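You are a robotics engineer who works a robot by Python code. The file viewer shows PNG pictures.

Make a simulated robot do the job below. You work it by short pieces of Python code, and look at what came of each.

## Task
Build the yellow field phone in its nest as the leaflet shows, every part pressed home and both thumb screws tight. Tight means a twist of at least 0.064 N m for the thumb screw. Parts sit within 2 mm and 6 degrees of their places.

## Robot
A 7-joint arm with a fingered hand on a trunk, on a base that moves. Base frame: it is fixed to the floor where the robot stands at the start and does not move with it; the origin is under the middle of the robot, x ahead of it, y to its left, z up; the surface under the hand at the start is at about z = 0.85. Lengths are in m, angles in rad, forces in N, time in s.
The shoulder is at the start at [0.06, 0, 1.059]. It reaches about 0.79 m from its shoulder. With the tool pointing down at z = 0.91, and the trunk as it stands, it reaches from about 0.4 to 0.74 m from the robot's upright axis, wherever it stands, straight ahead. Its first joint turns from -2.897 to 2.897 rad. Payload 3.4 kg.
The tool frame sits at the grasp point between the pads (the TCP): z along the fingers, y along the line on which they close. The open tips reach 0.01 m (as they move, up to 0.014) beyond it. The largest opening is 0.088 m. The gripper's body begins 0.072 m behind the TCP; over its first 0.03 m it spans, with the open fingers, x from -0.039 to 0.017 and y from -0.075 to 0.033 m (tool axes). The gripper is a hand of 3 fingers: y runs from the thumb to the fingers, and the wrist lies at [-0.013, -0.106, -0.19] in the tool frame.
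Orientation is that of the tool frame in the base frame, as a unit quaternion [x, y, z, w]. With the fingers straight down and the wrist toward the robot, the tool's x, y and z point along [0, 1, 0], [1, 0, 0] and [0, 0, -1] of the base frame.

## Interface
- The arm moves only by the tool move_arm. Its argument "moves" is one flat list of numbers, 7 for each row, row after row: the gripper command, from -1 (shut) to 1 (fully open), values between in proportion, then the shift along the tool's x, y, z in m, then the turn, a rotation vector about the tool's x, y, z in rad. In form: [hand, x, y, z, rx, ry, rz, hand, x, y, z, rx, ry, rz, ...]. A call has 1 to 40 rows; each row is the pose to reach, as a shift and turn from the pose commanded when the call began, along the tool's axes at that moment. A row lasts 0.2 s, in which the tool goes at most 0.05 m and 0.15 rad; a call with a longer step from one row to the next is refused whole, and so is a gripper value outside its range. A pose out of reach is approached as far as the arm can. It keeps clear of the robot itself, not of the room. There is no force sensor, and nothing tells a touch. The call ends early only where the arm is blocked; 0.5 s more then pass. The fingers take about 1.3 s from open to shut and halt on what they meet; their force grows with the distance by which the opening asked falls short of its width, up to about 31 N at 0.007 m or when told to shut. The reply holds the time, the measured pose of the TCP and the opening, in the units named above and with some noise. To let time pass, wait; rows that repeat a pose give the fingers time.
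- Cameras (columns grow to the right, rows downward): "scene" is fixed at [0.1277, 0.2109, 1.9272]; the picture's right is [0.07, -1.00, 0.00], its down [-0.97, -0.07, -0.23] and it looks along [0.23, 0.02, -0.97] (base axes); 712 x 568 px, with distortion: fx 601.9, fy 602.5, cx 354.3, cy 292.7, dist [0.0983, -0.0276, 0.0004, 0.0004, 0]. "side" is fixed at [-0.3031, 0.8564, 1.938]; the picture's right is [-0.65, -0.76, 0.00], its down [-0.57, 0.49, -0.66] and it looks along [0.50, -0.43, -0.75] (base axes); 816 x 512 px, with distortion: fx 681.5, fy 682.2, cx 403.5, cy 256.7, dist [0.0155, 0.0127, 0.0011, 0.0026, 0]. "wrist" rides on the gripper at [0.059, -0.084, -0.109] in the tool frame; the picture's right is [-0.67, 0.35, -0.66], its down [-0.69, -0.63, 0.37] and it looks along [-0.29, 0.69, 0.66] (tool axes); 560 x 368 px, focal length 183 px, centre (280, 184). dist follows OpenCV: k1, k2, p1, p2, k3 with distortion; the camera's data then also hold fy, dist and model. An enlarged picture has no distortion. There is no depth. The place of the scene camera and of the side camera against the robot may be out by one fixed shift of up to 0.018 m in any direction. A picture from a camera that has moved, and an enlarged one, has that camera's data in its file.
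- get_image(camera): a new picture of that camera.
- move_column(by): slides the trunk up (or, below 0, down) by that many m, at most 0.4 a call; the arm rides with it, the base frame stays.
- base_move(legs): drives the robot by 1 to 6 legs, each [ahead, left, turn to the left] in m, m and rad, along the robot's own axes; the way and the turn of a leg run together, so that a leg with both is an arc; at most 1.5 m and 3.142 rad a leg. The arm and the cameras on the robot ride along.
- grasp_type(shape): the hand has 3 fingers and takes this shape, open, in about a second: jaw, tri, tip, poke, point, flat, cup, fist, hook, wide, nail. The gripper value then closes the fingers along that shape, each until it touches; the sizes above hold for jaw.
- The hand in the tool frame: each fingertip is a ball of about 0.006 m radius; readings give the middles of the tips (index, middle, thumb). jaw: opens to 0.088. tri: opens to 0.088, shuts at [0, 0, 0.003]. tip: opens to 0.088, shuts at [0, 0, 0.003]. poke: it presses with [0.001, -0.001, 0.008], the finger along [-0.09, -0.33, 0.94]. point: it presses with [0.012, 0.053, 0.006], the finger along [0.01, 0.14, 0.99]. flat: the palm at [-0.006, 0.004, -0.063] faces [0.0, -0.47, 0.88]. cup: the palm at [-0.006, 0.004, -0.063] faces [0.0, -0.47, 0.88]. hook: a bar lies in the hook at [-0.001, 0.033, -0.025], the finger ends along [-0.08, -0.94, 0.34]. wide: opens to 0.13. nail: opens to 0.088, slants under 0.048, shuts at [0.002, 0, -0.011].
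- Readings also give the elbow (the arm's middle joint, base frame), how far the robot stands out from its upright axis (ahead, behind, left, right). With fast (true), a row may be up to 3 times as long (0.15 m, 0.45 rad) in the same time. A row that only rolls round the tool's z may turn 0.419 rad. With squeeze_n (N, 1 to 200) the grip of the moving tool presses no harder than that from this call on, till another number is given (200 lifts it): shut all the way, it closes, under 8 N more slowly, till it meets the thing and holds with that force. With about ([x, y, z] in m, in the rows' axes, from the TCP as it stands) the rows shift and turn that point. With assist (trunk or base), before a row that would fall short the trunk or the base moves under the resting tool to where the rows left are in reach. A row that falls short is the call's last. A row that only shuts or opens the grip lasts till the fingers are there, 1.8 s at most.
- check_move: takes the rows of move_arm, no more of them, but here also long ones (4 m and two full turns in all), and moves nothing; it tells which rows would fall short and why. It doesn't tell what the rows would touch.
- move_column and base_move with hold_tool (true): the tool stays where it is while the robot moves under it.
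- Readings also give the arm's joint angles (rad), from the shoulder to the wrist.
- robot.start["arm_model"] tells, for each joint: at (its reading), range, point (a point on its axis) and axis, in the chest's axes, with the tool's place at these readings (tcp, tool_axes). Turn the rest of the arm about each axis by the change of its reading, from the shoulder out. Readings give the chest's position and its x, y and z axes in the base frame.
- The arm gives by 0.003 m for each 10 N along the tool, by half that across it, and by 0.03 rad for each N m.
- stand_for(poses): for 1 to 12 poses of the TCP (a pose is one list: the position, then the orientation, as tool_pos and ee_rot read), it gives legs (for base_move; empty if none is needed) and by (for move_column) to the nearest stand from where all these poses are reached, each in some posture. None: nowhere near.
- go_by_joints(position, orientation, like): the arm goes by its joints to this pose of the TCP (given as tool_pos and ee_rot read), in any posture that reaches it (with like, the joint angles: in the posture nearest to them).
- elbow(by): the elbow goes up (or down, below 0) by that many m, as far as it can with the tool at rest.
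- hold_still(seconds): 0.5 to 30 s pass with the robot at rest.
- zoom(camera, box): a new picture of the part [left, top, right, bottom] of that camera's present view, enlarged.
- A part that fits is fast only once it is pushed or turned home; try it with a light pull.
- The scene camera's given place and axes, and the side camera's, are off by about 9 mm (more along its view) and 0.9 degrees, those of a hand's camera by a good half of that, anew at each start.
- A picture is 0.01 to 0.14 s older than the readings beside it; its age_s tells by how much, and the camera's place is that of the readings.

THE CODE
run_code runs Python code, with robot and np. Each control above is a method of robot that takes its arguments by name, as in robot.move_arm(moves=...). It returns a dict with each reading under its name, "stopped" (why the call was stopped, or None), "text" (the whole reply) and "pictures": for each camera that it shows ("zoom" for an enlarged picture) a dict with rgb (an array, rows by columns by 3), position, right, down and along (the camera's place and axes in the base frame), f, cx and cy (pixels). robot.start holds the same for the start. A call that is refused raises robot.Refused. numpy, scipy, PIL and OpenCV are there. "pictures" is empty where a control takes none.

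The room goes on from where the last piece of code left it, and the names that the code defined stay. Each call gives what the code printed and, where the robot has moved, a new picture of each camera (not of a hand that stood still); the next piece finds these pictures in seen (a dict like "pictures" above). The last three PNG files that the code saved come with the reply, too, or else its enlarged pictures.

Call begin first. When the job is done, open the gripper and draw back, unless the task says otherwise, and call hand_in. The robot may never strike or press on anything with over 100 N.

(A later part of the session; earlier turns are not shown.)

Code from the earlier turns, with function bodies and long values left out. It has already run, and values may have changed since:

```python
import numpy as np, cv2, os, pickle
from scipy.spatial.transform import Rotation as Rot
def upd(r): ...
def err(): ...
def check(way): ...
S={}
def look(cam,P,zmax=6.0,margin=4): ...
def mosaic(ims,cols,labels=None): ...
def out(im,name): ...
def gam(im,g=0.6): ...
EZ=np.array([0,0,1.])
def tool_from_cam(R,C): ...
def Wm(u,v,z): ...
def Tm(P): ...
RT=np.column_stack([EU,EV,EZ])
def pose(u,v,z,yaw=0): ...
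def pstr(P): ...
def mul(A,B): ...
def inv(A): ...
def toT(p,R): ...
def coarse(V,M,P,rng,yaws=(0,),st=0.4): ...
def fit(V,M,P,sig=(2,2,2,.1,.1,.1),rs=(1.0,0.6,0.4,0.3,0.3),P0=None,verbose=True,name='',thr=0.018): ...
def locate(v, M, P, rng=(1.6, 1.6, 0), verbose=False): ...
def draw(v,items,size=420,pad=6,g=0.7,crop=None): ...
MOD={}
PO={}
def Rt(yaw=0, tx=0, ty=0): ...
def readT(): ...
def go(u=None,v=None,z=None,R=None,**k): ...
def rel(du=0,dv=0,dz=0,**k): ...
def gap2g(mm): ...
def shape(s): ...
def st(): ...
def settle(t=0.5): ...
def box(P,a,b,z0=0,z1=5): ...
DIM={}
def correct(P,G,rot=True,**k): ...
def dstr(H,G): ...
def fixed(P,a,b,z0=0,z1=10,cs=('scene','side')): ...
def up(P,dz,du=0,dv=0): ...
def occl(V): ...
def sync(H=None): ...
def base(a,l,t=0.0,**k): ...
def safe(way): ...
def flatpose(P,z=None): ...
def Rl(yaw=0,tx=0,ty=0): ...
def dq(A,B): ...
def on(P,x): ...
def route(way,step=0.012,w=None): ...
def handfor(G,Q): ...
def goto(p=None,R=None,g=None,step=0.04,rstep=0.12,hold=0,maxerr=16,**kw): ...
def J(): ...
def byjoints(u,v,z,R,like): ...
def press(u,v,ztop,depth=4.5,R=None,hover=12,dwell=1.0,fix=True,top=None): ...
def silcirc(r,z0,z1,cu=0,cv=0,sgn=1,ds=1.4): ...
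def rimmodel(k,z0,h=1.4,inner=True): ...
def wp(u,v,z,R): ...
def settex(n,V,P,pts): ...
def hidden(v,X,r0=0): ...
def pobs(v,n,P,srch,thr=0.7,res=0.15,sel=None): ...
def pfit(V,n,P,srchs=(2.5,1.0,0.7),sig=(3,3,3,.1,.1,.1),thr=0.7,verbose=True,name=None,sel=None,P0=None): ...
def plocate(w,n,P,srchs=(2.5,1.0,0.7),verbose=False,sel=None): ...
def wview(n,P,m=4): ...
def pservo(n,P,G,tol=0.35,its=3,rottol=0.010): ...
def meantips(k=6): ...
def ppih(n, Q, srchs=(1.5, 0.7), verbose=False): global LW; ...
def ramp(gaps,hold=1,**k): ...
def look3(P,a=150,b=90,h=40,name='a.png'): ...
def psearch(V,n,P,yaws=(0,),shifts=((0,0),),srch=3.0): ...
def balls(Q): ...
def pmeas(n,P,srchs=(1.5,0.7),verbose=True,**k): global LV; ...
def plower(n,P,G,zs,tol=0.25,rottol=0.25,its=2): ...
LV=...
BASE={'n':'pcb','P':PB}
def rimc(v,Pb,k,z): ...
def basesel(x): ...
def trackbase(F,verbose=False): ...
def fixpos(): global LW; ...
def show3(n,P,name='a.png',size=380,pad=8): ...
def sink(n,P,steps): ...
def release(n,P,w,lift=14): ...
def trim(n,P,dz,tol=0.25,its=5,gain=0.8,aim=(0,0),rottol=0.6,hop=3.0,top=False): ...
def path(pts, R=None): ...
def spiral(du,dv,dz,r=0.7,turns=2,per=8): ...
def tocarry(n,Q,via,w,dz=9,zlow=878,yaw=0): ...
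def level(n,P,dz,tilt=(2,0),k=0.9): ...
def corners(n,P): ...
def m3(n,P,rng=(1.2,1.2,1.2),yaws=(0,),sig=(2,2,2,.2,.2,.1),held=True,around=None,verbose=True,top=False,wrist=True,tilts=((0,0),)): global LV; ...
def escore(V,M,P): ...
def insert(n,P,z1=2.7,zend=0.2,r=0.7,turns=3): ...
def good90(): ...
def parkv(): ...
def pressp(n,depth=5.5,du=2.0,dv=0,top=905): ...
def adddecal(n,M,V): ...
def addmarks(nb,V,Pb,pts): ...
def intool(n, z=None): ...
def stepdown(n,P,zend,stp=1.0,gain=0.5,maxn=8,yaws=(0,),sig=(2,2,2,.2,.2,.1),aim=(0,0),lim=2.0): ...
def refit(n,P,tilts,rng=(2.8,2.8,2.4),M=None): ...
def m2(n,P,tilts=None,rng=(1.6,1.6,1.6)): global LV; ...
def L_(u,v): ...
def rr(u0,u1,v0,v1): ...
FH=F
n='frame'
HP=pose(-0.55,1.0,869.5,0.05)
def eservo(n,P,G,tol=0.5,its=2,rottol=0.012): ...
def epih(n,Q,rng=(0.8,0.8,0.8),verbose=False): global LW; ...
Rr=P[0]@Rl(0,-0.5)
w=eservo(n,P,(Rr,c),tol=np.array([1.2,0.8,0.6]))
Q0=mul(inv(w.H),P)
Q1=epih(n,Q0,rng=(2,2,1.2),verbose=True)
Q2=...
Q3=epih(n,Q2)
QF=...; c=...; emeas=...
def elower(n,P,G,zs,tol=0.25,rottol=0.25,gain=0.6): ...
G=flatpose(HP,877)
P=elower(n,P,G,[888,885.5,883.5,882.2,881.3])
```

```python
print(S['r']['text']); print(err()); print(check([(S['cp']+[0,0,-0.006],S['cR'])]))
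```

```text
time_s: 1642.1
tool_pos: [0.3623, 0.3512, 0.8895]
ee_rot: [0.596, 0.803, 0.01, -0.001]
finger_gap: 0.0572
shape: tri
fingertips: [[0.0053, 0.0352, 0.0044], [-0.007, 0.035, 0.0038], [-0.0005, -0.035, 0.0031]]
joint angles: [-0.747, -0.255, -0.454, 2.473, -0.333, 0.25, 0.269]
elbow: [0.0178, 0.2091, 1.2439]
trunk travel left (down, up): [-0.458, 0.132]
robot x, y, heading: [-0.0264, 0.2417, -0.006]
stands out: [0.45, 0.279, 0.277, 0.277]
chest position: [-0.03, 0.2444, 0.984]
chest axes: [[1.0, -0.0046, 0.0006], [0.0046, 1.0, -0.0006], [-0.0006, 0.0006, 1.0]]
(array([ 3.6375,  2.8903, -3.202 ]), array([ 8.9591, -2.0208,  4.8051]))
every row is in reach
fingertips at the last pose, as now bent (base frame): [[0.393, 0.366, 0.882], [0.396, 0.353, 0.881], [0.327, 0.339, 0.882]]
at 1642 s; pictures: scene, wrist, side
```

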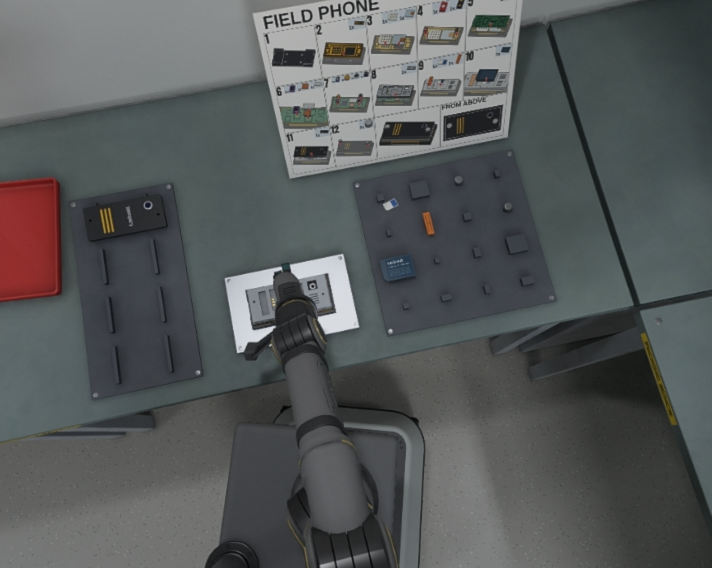

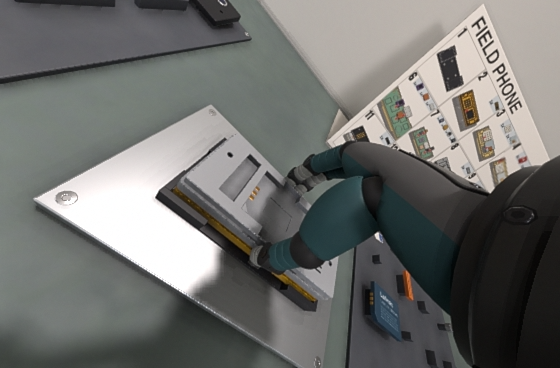

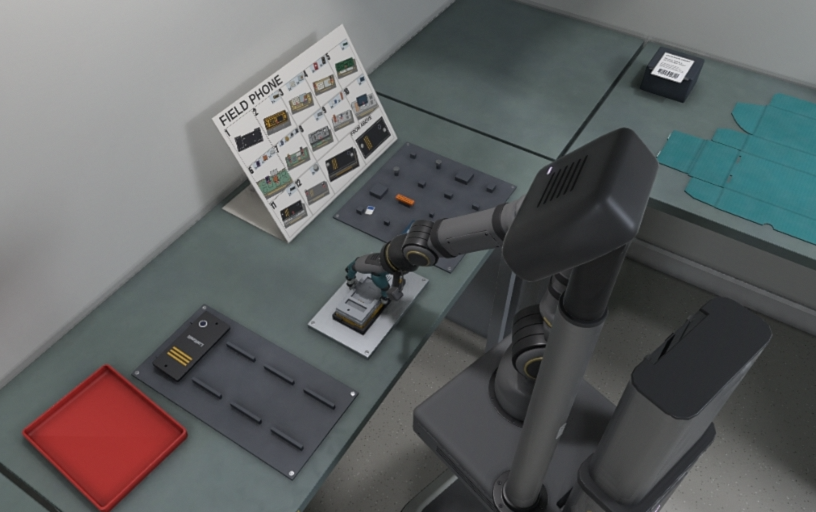

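```python
rel(dz=14,step=0.003); settle(); st()
base(-0.06,-0.015,0,hold_tool=True); st(); J()
QF=epih(n,QF); P=emeas(n,mul(readT(),QF),rng=(2,2,2))
P=elower(n,P,G,[889,885.5,883.5,882.2,881.3]); J()
out(mosaic([draw(v,[(MOD[n][::4],P)],size=620,pad=10) for v in LV],2),'a.png')
```

```text
t 1644.0 cmd [ -0.47  -1.88 906.7 ] read-cmd [-0.8  2.9 -1.1] gap 57.0 tips [[6.6, 35.1, 4.1], [-7.0, 35.0, 3.8], [0.1, -33.9, 2.7]]
base [-0.0852, 0.2296, -0.007]
t 1646.9 cmd [ -1.91   4.43 905.9 ] read-cmd [0. 0. 0.] gap 57.4 tips [[6.6, 35.1, 4.1], [-7.0, 35.0, 3.8], [-0.3, -33.7, 3.5]]
joints [-0.935, -0.033, -0.674, 2.217, 0.054, 0.293, -0.084]
frame (-0.44 2.93 896.08 | 0.13 0.57 yaw 0.11) ['scene 287/811 0.14', 'side 314/811 0.11'] sd [0.03 0.04 0.07]
frame (-0.44 1.21 890.06 | -0.11 0.04 yaw 0.10) ['scene 307/811 0.13', 'side 341/811 0.11'] sd [0.03 0.04 0.07]
   read-cmd [ 0.4 -1.7  0.3]
frame (-0.56 1.67 884.56 | -0.04 0.07 yaw 0.09) ['scene 305/811 0.12', 'side 329/811 0.10'] sd [0.03 0.04 0.07]
   read-cmd [ 1.2 -1.  -1.7]
frame (-0.95 1.12 883.09 | 0.06 0.20 yaw -0.78) ['scene 281/811 0.14', 'side 333/811 0.12'] sd [0.03 0.05 0.07]
   read-cmd [ 1.1 -1.7 -0.2]
frame (-0.55 0.42 882.56 | -0.24 0.19 yaw 0.14) ['scene 294/811 0.13', 'side 329/811 0.12'] sd [0.03 0.04 0.07]
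   read-cmd [ 1.2 -1.3 -0.8]
frame (-0.07 1.05 881.12 | -0.05 0.19 yaw 0.14) ['scene 294/811 0.13', 'side 336/811 0.11'] sd [0.03 0.05 0.07]
   read-cmd [ 2.7 -2.7 -0.8]
joints [-0.932, 0.0, -0.675, 2.243, 0.136, 0.244, -0.173]
at 1655 s; pictures: scene, wrist, side, a.png
```

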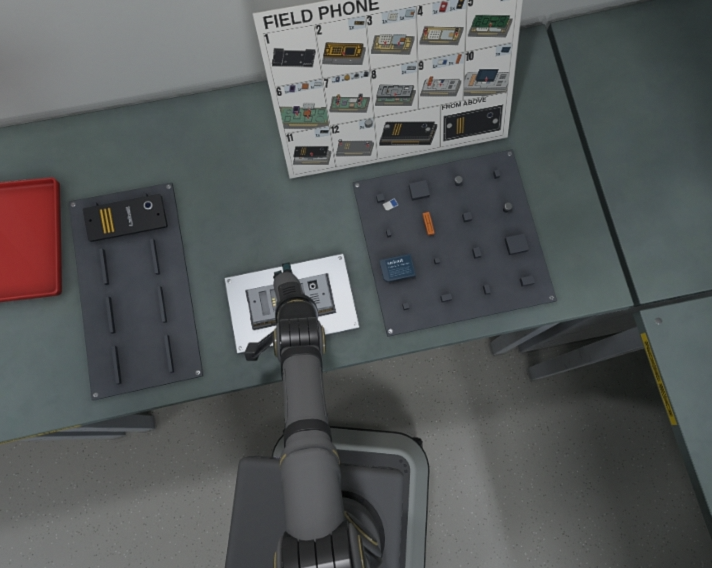

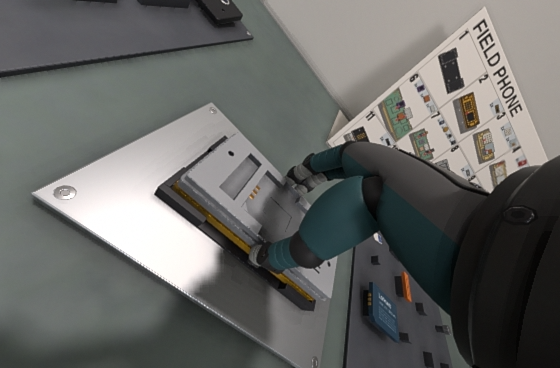

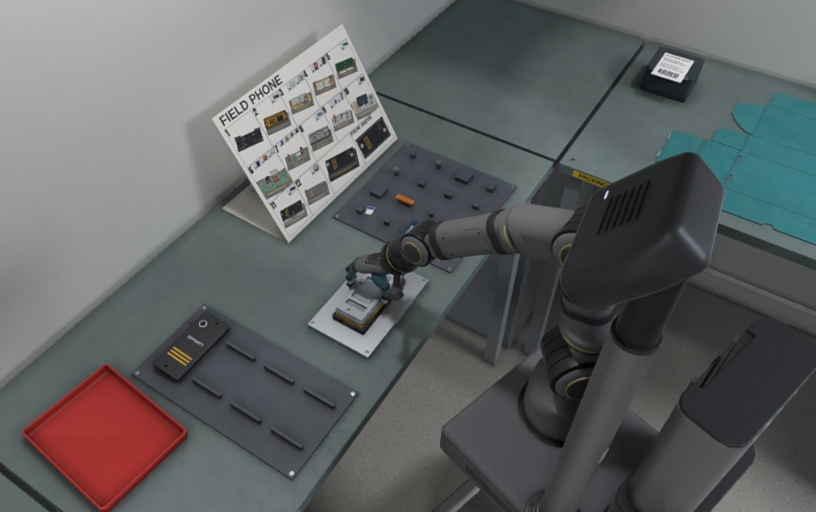

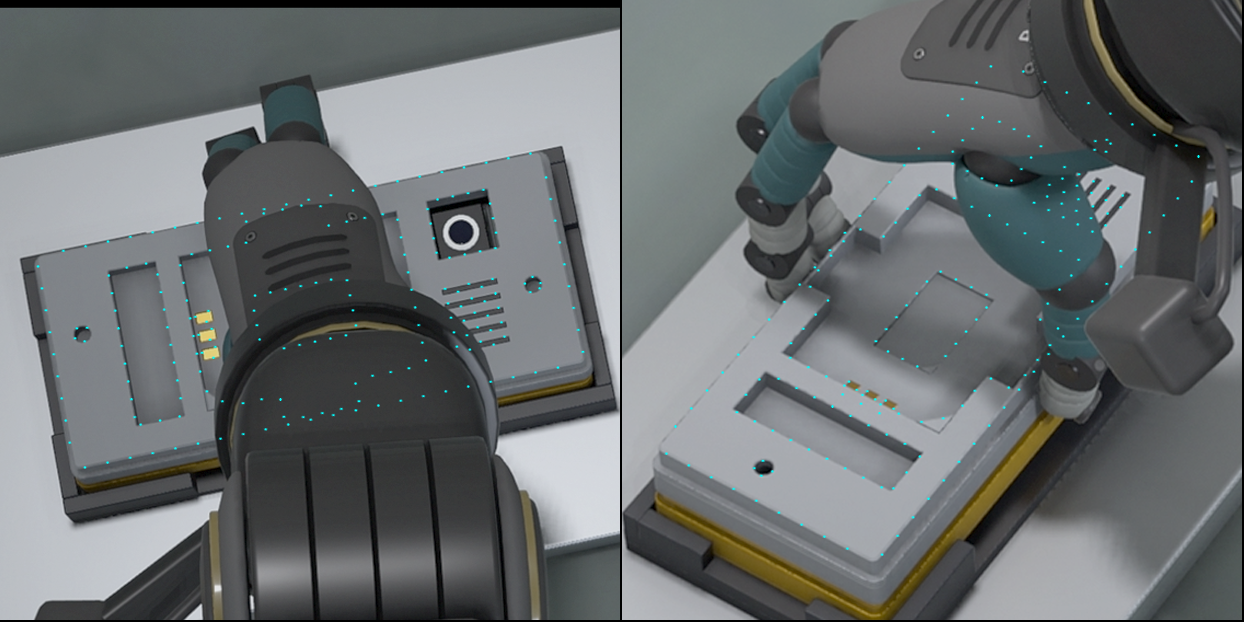

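```python
spiral(-0.35,0,-2.4,r=0.45,turns=2); st(); P=emeas(n,up(P,-1.6,-0.3),rng=(1.2,1.2,2))
if P[1][2]<879.8:
    rel(dz=-2.0,step=0.0005); settle(); st(); P=emeas(n,up(P,-1.4),rng=(1.2,1.2,2))
out(mosaic([draw(v,[(MOD[n][::4],P)],size=620,pad=10) for v in LV],2),'a.png')
```

```text
t 1659.4 cmd [ -2.11   2.73 888.64] read-cmd [ 1.3 -1.7 -1.2] gap 58.8 tips [[6.6, 35.1, 4.1], [-7.0, 35.0, 3.8], [-0.3, -35.4, 2.7]]
frame (-0.57 0.36 878.24 | 0.02 -0.05 yaw 0.51) ['scene 323/811 0.11', 'side 320/811 0.11'] sd [0.03 0.04 0.07]
t 1661.0 cmd [ -2.11   2.73 886.64] read-cmd [ 1.3 -1.5  0.2] gap 56.7 tips [[6.6, 35.1, 4.1], [-7.0, 35.0, 3.8], [-0.6, -35.7, 2.8]]
frame (-1.01 0.74 878.35 | -0.01 -0.04 yaw 0.11) ['scene 332/811 0.10', 'side 330/811 0.10'] sd [0.03 0.04 0.07]
at 1661 s; pictures: scene, wrist, side, a.png
```

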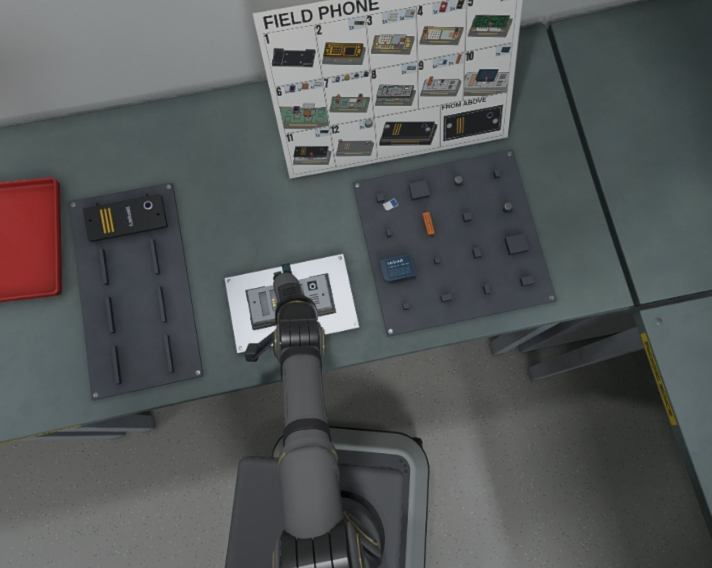

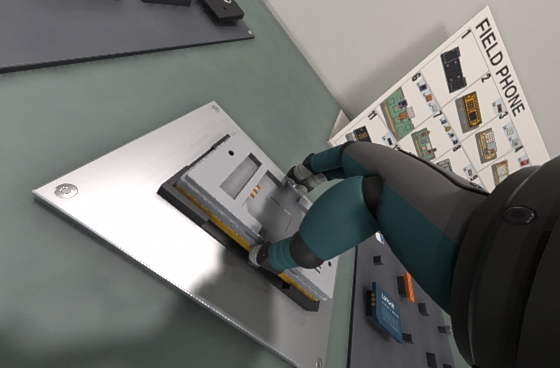

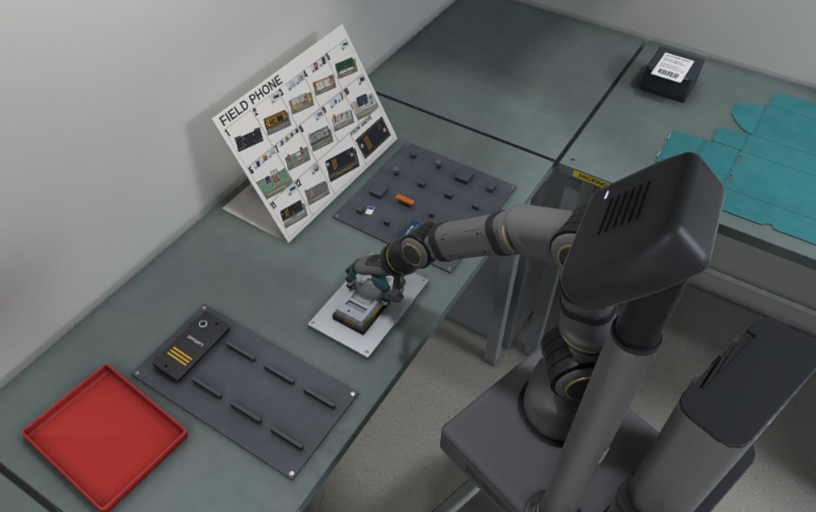

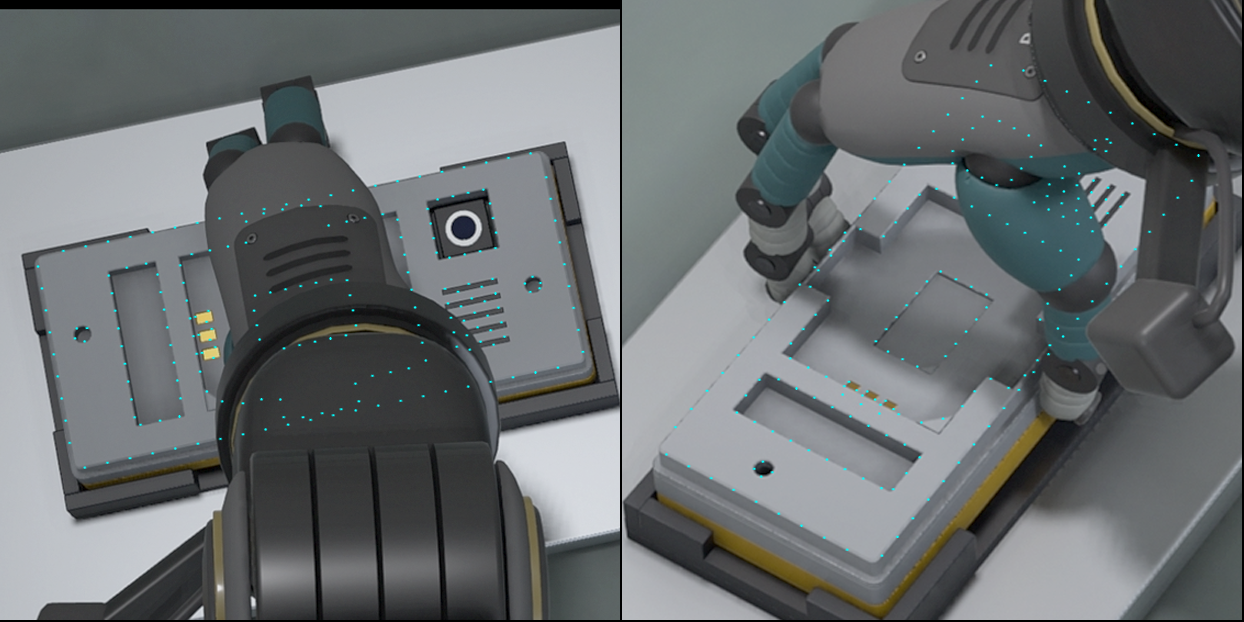

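```python
ramp([62,66,72],hold=2); rel(dz=25,step=0.005); settle(); sync()
route([((0,0,950),Rt(0)),((-100,-5,990),Rt(0))],step=0.025)
upd(robot.move_column(by=0.07)); settle(); sync()
x,y,h=S['r']['robot x, y, heading']; base(0.04-x,-y,-h); st()
byjoints(20,-10,1000,Rt(90),(0.28,0.94,1.27,1.665,-0.4,0.82,-0.95))
shape('poke'); go(25,60,930,Rt(90),step=0.025); settle(); J()
P=emeas(n,P)
v=look('wrist',box(P,150,70,-10,14)); out(gam(v.rgb,0.8),'b.png')
out(mosaic([gam(v.rgb,0.8) for v in LV],2),'a.png')
```

```text
base [0.0399, 0.0031, 0.006]
t 1672.9 cmd [ 149.73   47.92 1061.7 ] read-cmd [0. 0. 0.] gap 72.1 tips [[6.6, 41.9, 4.1], [-7.2, 42.1, 4.7], [-0.2, -41.9, 2.8]]
joints [0.485, 0.747, 1.491, 1.841, -0.272, 0.843, -0.888]
t 1676.8 cmd [  20.  -10. 1000.] read-cmd [-0.  -0.4 -1.5] gap 72.1 tips [[6.6, 41.9, 4.1], [-7.2, 42.1, 4.7], [-0.2, -41.9, 2.8]]
joints [0.255, 0.962, 1.227, 1.606, -0.384, 0.836, -1.002]
frame (-0.99 0.84 878.24 | 0.17 0.00 yaw 0.17) ['scene 441/811 0.13', 'side 621/811 0.06'] sd [0.03 0.03 0.05]
at 1681 s; pictures: scene, wrist, side, b.png, a.png
```

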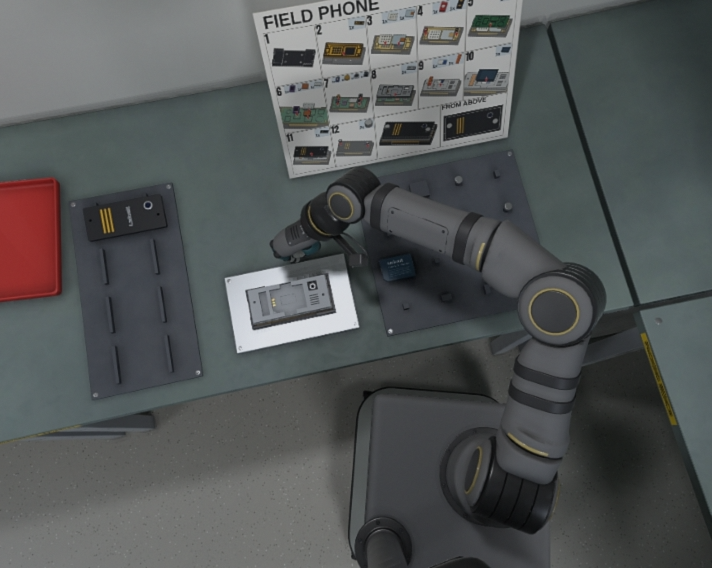

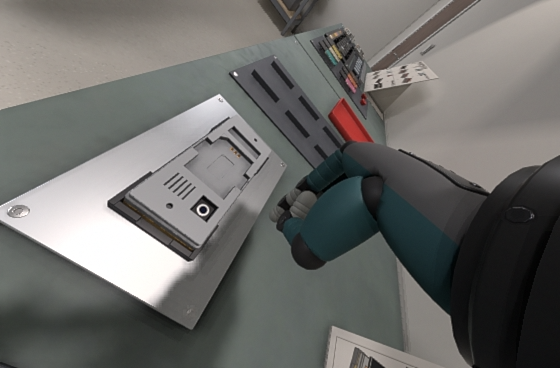

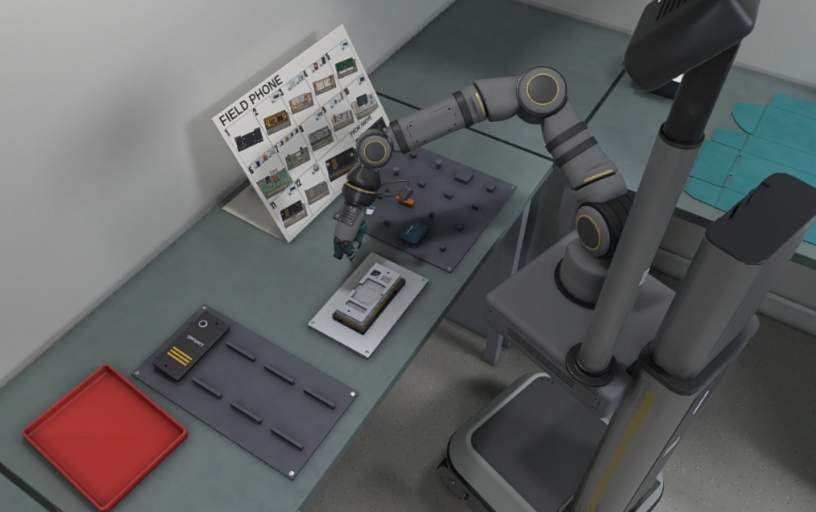

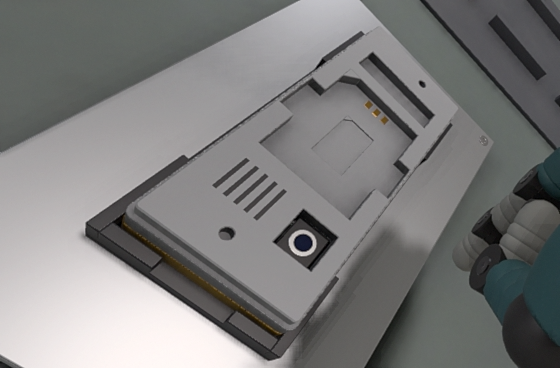

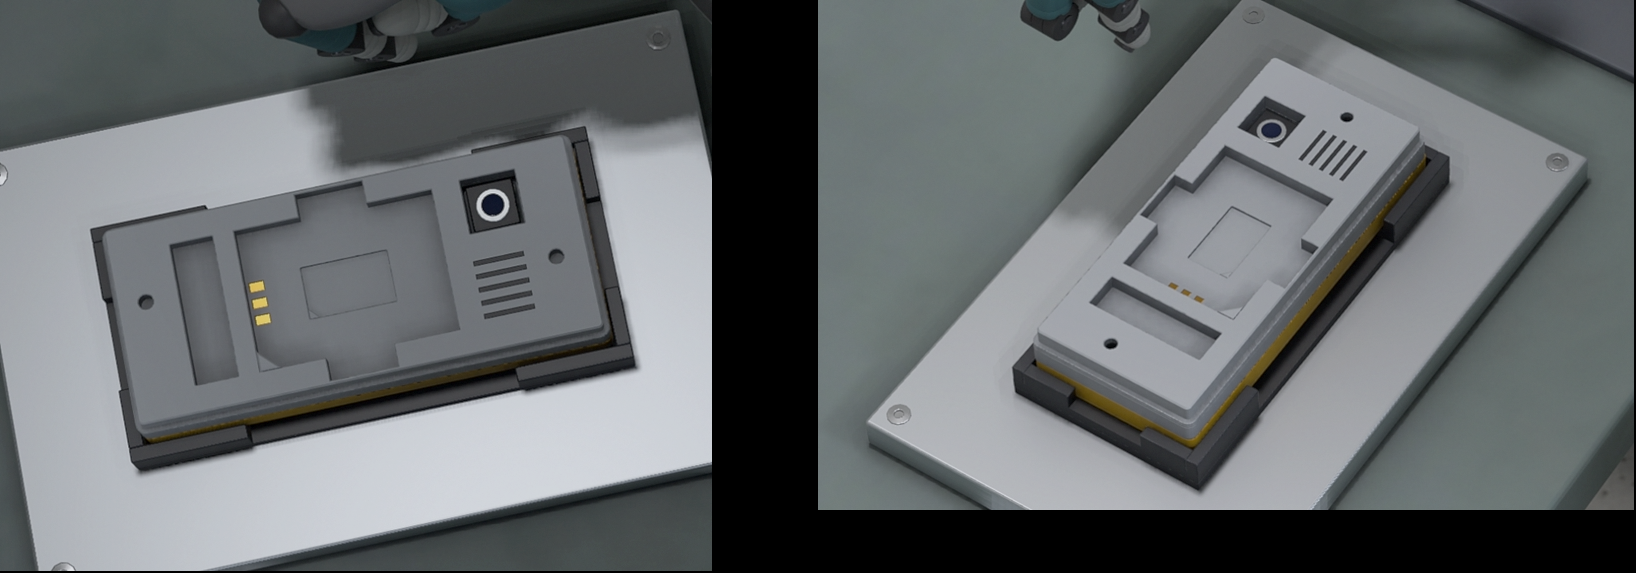

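```python
PF=flatpose(P,878.25)
def fixpos():
    global LW
    LW=wview(BASE['n'],BASE['P'],m=-10); LW.H=locate(LW,MOD[BASE['n']],BASE['P'],rng=(2,2,1.6)); return LW.H
BASE.update(n='frame',P=PF,placed=[],skip=())
def wall(v,Pq,zc=880,h=28,res=0.06,u0=-45,w=40,y=-31):
    R=RT@Pq[0]; c=on(Pq,(u0,y,0)); im=gam(v.plane(Wm(c[0],c[1],zc),R[:,0],EZ,w/1000,h/1000,res/1000),0.7)
    for z in range(int(zc-h/2)+2,int(zc+h/2),2):
        yy=int(im.shape[0]/2-(z-zc)/res); cv2.line(im,(0,yy),(12,yy),(0,255,255),1); cv2.putText(im,str(z),(14,yy+4),cv2.FONT_HERSHEY_SIMPLEX,0.35,(0,255,255),1)
    return im
for u_,v_,z_ in ((0,0.8,886.7),(-54,-6,892.3),(57,4,892.3)):
    press(u_,v_,z_,depth=6.0,top=915); P=emeas(n,PF); BASE['P']=flatpose(P,P[1][2])
parkv(); P=emeas(n,PF); v=look('side',[Wm(u_,-31,z_) for u_ in (-60,-10) for z_ in (866,895)])
out(mosaic([wall(FH[1],HP,u0=-30,w=30),wall(v,P,u0=-30,w=30)],2),'a.png')
```

```text
corr [-0.2 -0.1 -0.2]
  press give 4.8 ball [ -0.2   1.  891.8] tip [  1.9   0.5 892.4]
frame (-0.66 0.52 878.31 | 0.15 -0.04 yaw 0.13) ['scene 369/783 0.10', 'side 466/780 0.08'] sd [0.03 0.04 0.06]
  corr [-0.2  0.1 -0.4]
  press give 6.0 ball [-55.6  -5.9 898.7] tip [-54.5  -6.1 898.1]
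frame (-0.56 0.28 878.20 | -0.02 -0.06 yaw 0.32) ['scene 248/778 0.12', 'side 422/778 0.09'] sd [0.03 0.05 0.06]
  corr [-0.5  0.7 -0.5]
  press give 6.2 ball [ 54.7   3.8 898.7] tip [ 56.9   2.9 899.1]
frame (-1.05 0.80 878.25 | 0.18 -0.02 yaw 0.01) ['scene 388/796 0.13', 'side 531/801 0.08'] sd [0.03 0.03 0.05]
frame (-1.09 0.77 878.30 | 0.15 -0.01 yaw 0.02) ['scene 447/811 0.12', 'side 618/811 0.06'] sd [0.03 0.03 0.05]
at 1712 s; pictures: scene, wrist, side, a.png
```

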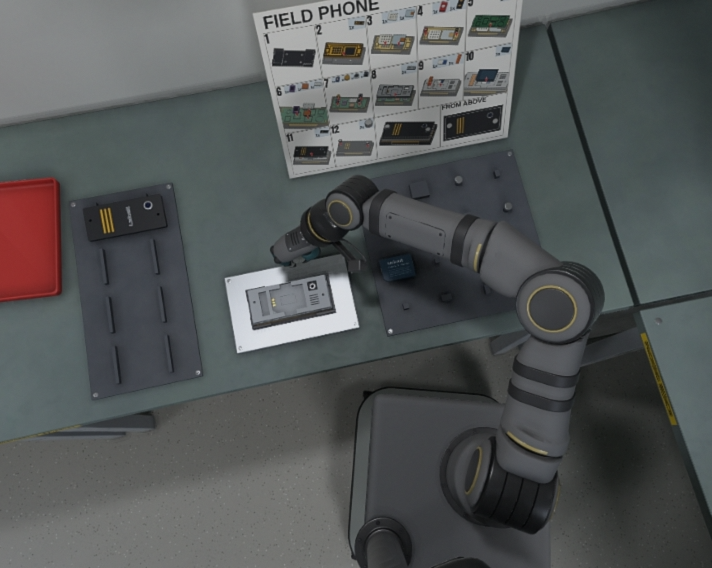

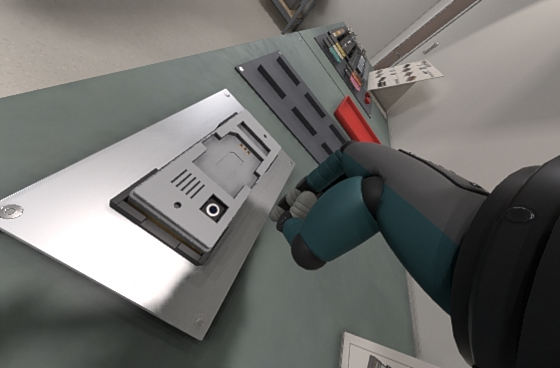

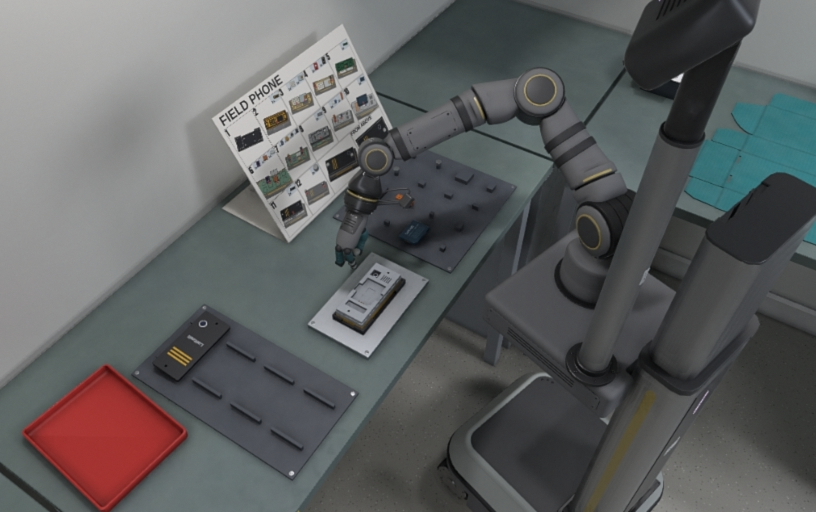

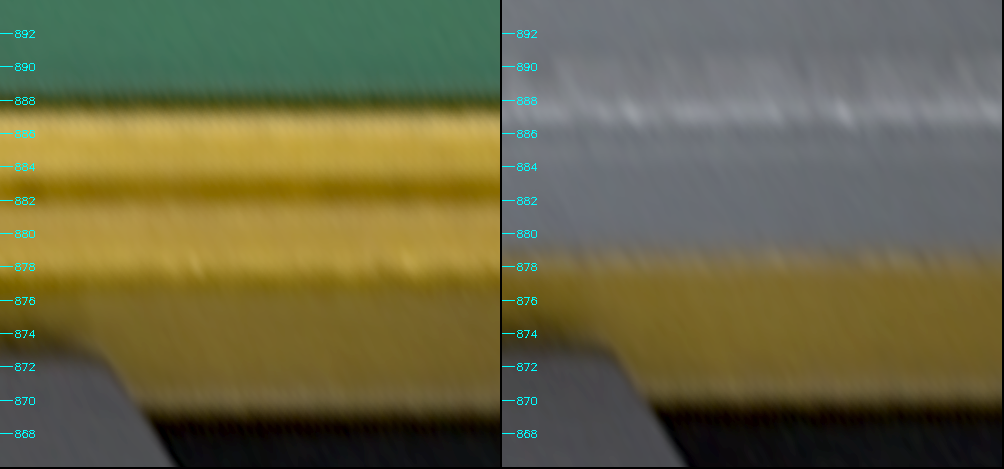

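```python
BASE['P']=PF=flatpose(P,878.25)
route([((40,30,980),Rt(90)),((130,0,990),Rt(45))],step=0.035); shape('tri')
byjoints(0,0,990,Rt(0),(-1.3,0.3,-0.3,2.0,-0.5,0.5,1.0))
Rr=PF[0]@Rl(0,-0.5); c=on(PF,(0,0,5.8))-Rr@np.array([0,0,3.3])
safe([(Wm(*c),RT@Rr)]); go(c[0],c[1],915,RT@Rr,g=gap2g(70),step=0.02); go(z=c[2]+12,step=0.008); settle(); J()
eservo(n,PF,(Rr,c+[0,0,12]),tol=0.9,its=1); rel(dz=-12,step=0.004); settle(); w=eservo(n,PF,(Rr,c),tol=np.array([1.5,0.7,0.8]),its=1)
goto(g=gap2g(54),hold=3,squeeze_n=10); settle(); st()
bx=[Wm(u_,-31,z_) for u_ in (-60,-10) for z_ in (866,895)]; v0=look('side',bx); P0=emeas(n,PF)
rel(dz=2.0,step=0.0005); settle(); st(); v1=look('side',bx); P1=emeas(n,up(PF,1.5))
out(mosaic([wall(v0,P0,u0=-38,w=30),wall(v1,P1,u0=-38,w=30)],2),'a.png')
rel(dz=-2.3,step=0.0005); settle(); P=emeas(n,PF)
```

```text
joints [-1.41, 0.113, -0.361, 2.002, -0.674, 0.66, 1.236]
t 1722.3 cmd [  0.   0. 990.] read-cmd [ 0.8 -1.8  0.4] gap 86.9 tips [[7.5, 46.8, 2.4], [-8.0, 50.1, 4.0], [0.2, -50.8, 1.3]]
joints [-1.456, 0.325, -0.417, 2.094, -0.899, 0.414, 1.576]
servo 0 d=[-0.27 -0.85  0.65] rot(mrad)=[-1.5  2.   2.4]
servo 0 d=[-0.07  0.41  0.48] rot(mrad)=[0.7 2.  2.3]
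t 1728.9 cmd [ -1.09   0.74 887.35] read-cmd [-0.6  1.1  0.6] gap 58.0 tips [[7.0, 35.0, 3.3], [-7.4, 35.4, 3.1], [0.5, -35.2, 3.9]]
frame (-1.11 0.74 878.33 | 0.13 -0.03 yaw 0.00) ['scene 311/811 0.13', 'side 343/811 0.10'] sd [0.03 0.04 0.07]
t 1730.6 cmd [ -1.09   0.74 889.35] read-cmd [-0.9 -0.5 -1.7] gap 57.0 tips [[7.0, 35.0, 3.3], [-7.4, 35.4, 3.1], [0.5, -35.2, 3.9]]
frame (-1.09 0.53 879.17 | 0.54 -0.13 yaw -0.06) ['scene 314/811 0.14', 'side 342/811 0.10'] sd [0.03 0.04 0.07]
frame (-1.10 0.73 878.33 | 0.13 -0.05 yaw -0.01) ['scene 308/811 0.13', 'side 345/811 0.10'] sd [0.03 0.04 0.07]
at 1733 s; pictures: scene, wrist, side, a.png
```

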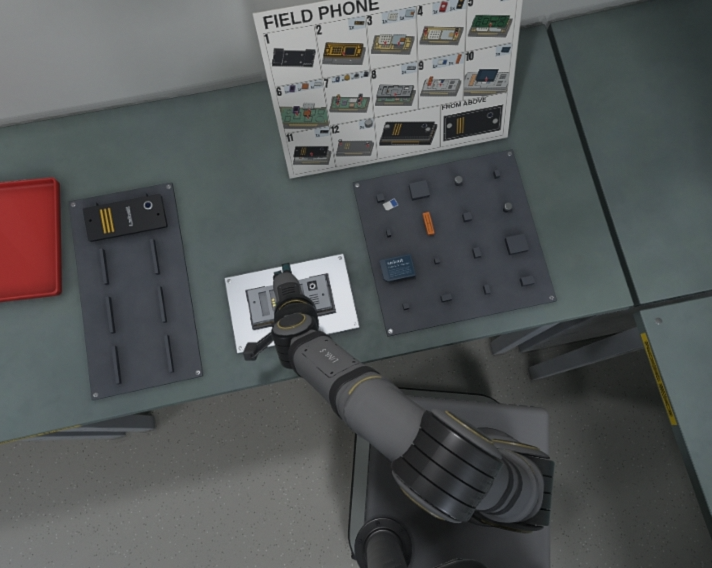

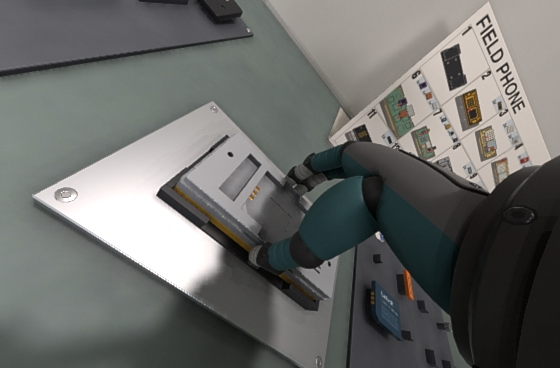

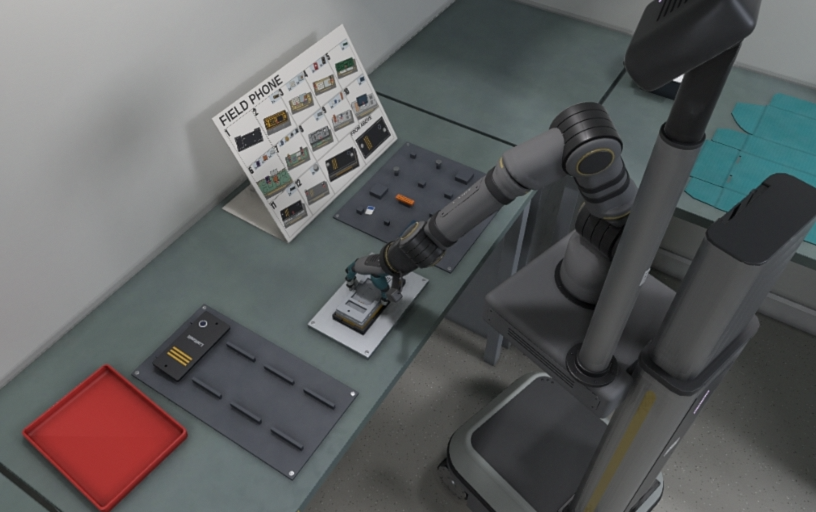

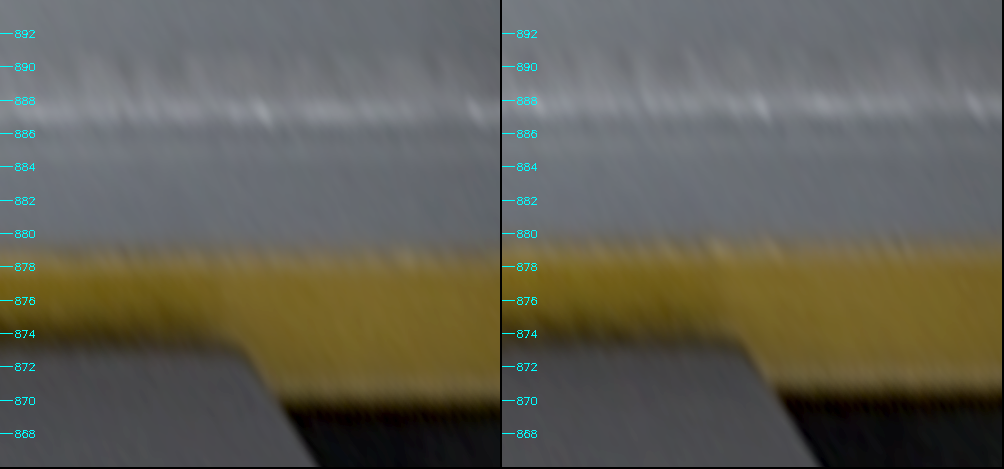

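```python
v0=look('side',bx); w0=look('wrist',box(PF,150,70,-10,10))
rel(dz=3.2,step=0.0005); settle(); st(); v1=look('side',bx); w1=look('wrist',box(PF,150,70,-10,10)); P1=emeas(n,up(PF,1.8))
out(mosaic([wall(v0,P0,u0=-38,w=30),wall(v1,P0,u0=-38,w=30)],2),'a.png'); out(mosaic([gam(w0.rgb,0.7),gam(w1.rgb,0.7)],2),'b.png')
rel(dz=-3.3,step=0.0005); settle(); P=emeas(n,PF)
```

```text
t 1734.7 cmd [ -1.09   0.74 890.25] read-cmd [ 0.3  0.7 -1.5] gap 57.2 tips [[7.0, 35.0, 3.3], [-7.4, 35.4, 3.1], [0.5, -35.2, 3.9]]
frame (-1.00 0.69 879.54 | -0.23 0.40 yaw 0.01) ['scene 321/811 0.13', 'side 341/811 0.11'] sd [0.03 0.04 0.07]
frame (-1.08 0.74 878.34 | 0.11 -0.04 yaw 0.00) ['scene 316/811 0.13', 'side 343/811 0.10'] sd [0.03 0.04 0.07]
at 1737 s; pictures: scene, wrist, side, a.png, b.png
```

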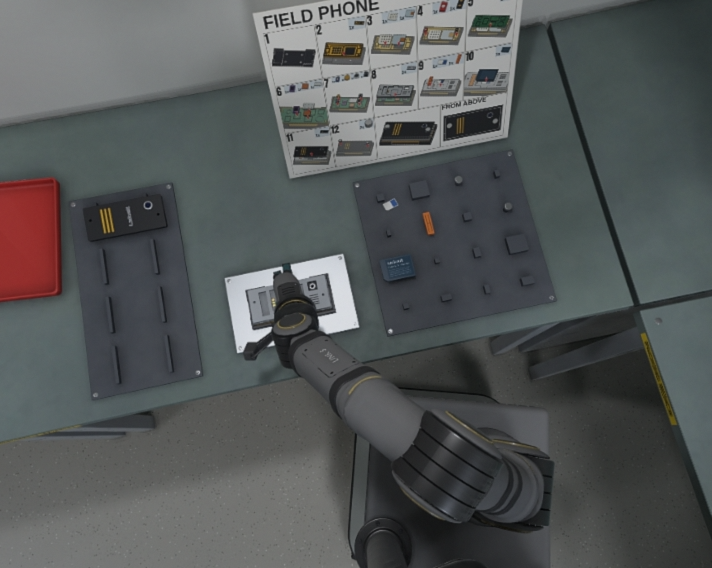

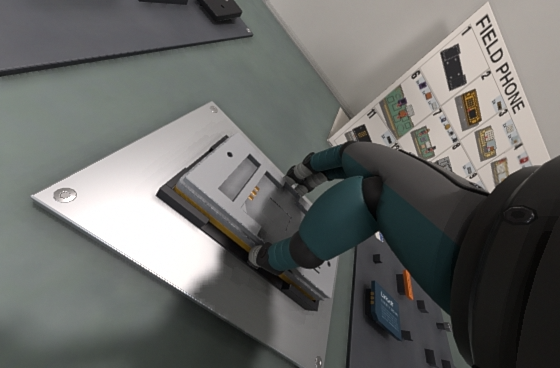

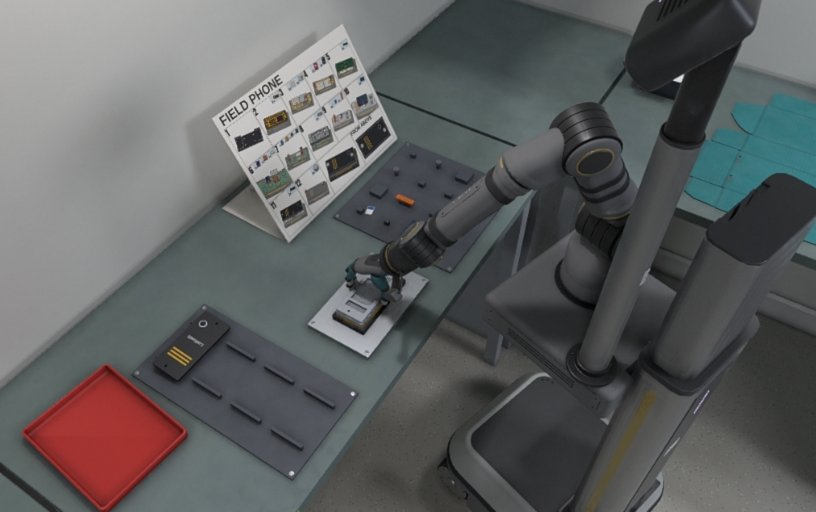

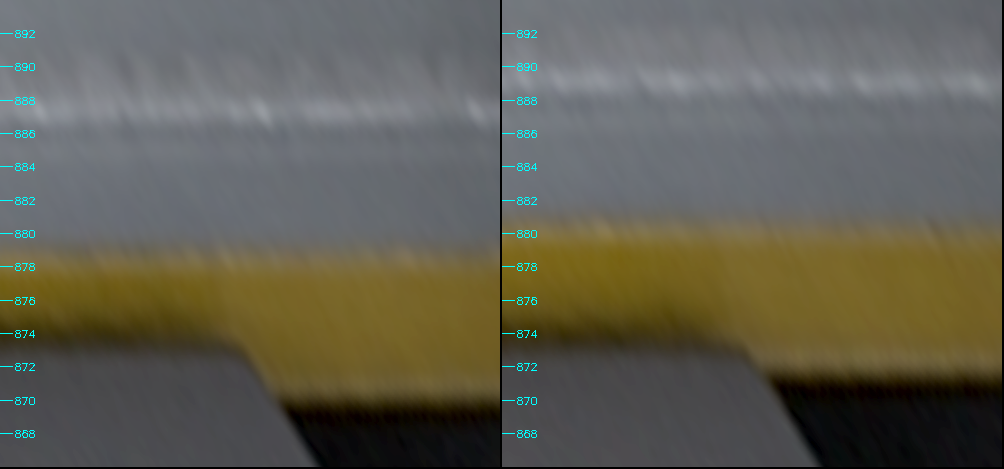

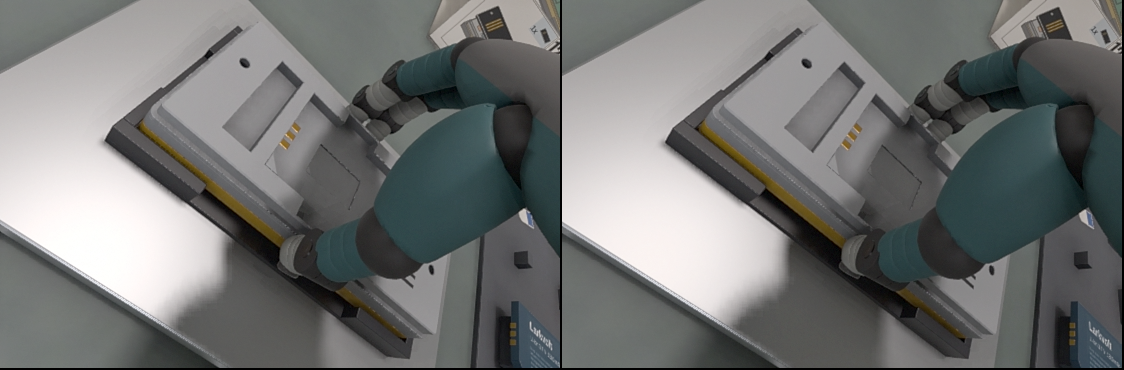

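```python
import inspect as _insp
ramp([62,66,72],hold=2); rel(dz=25,step=0.005)
st(); print(J())
import os
print(sorted(os.listdir('/workdir')))
```

```text
t 1741.2 cmd [ -1.09   0.74 911.95] read-cmd [-0.   0.4 -1.3] gap 71.5 tips [[7.6, 42.3, 3.0], [-7.4, 40.9, 4.1], [0.1, -42.3, 2.5]]
joints [-1.436, 0.293, -0.4, 2.087, -0.871, 0.442, 1.529]
None
['lib1.py', 'lib10.py', 'lib2.py', 'lib3.py', 'lib4.py', 'lib5.py', 'lib6.py', 'lib7.py', 'lib8.py', 'lib9.py', 'pics', 'runs']
at 1741 s; pictures: scene, wrist, side
```

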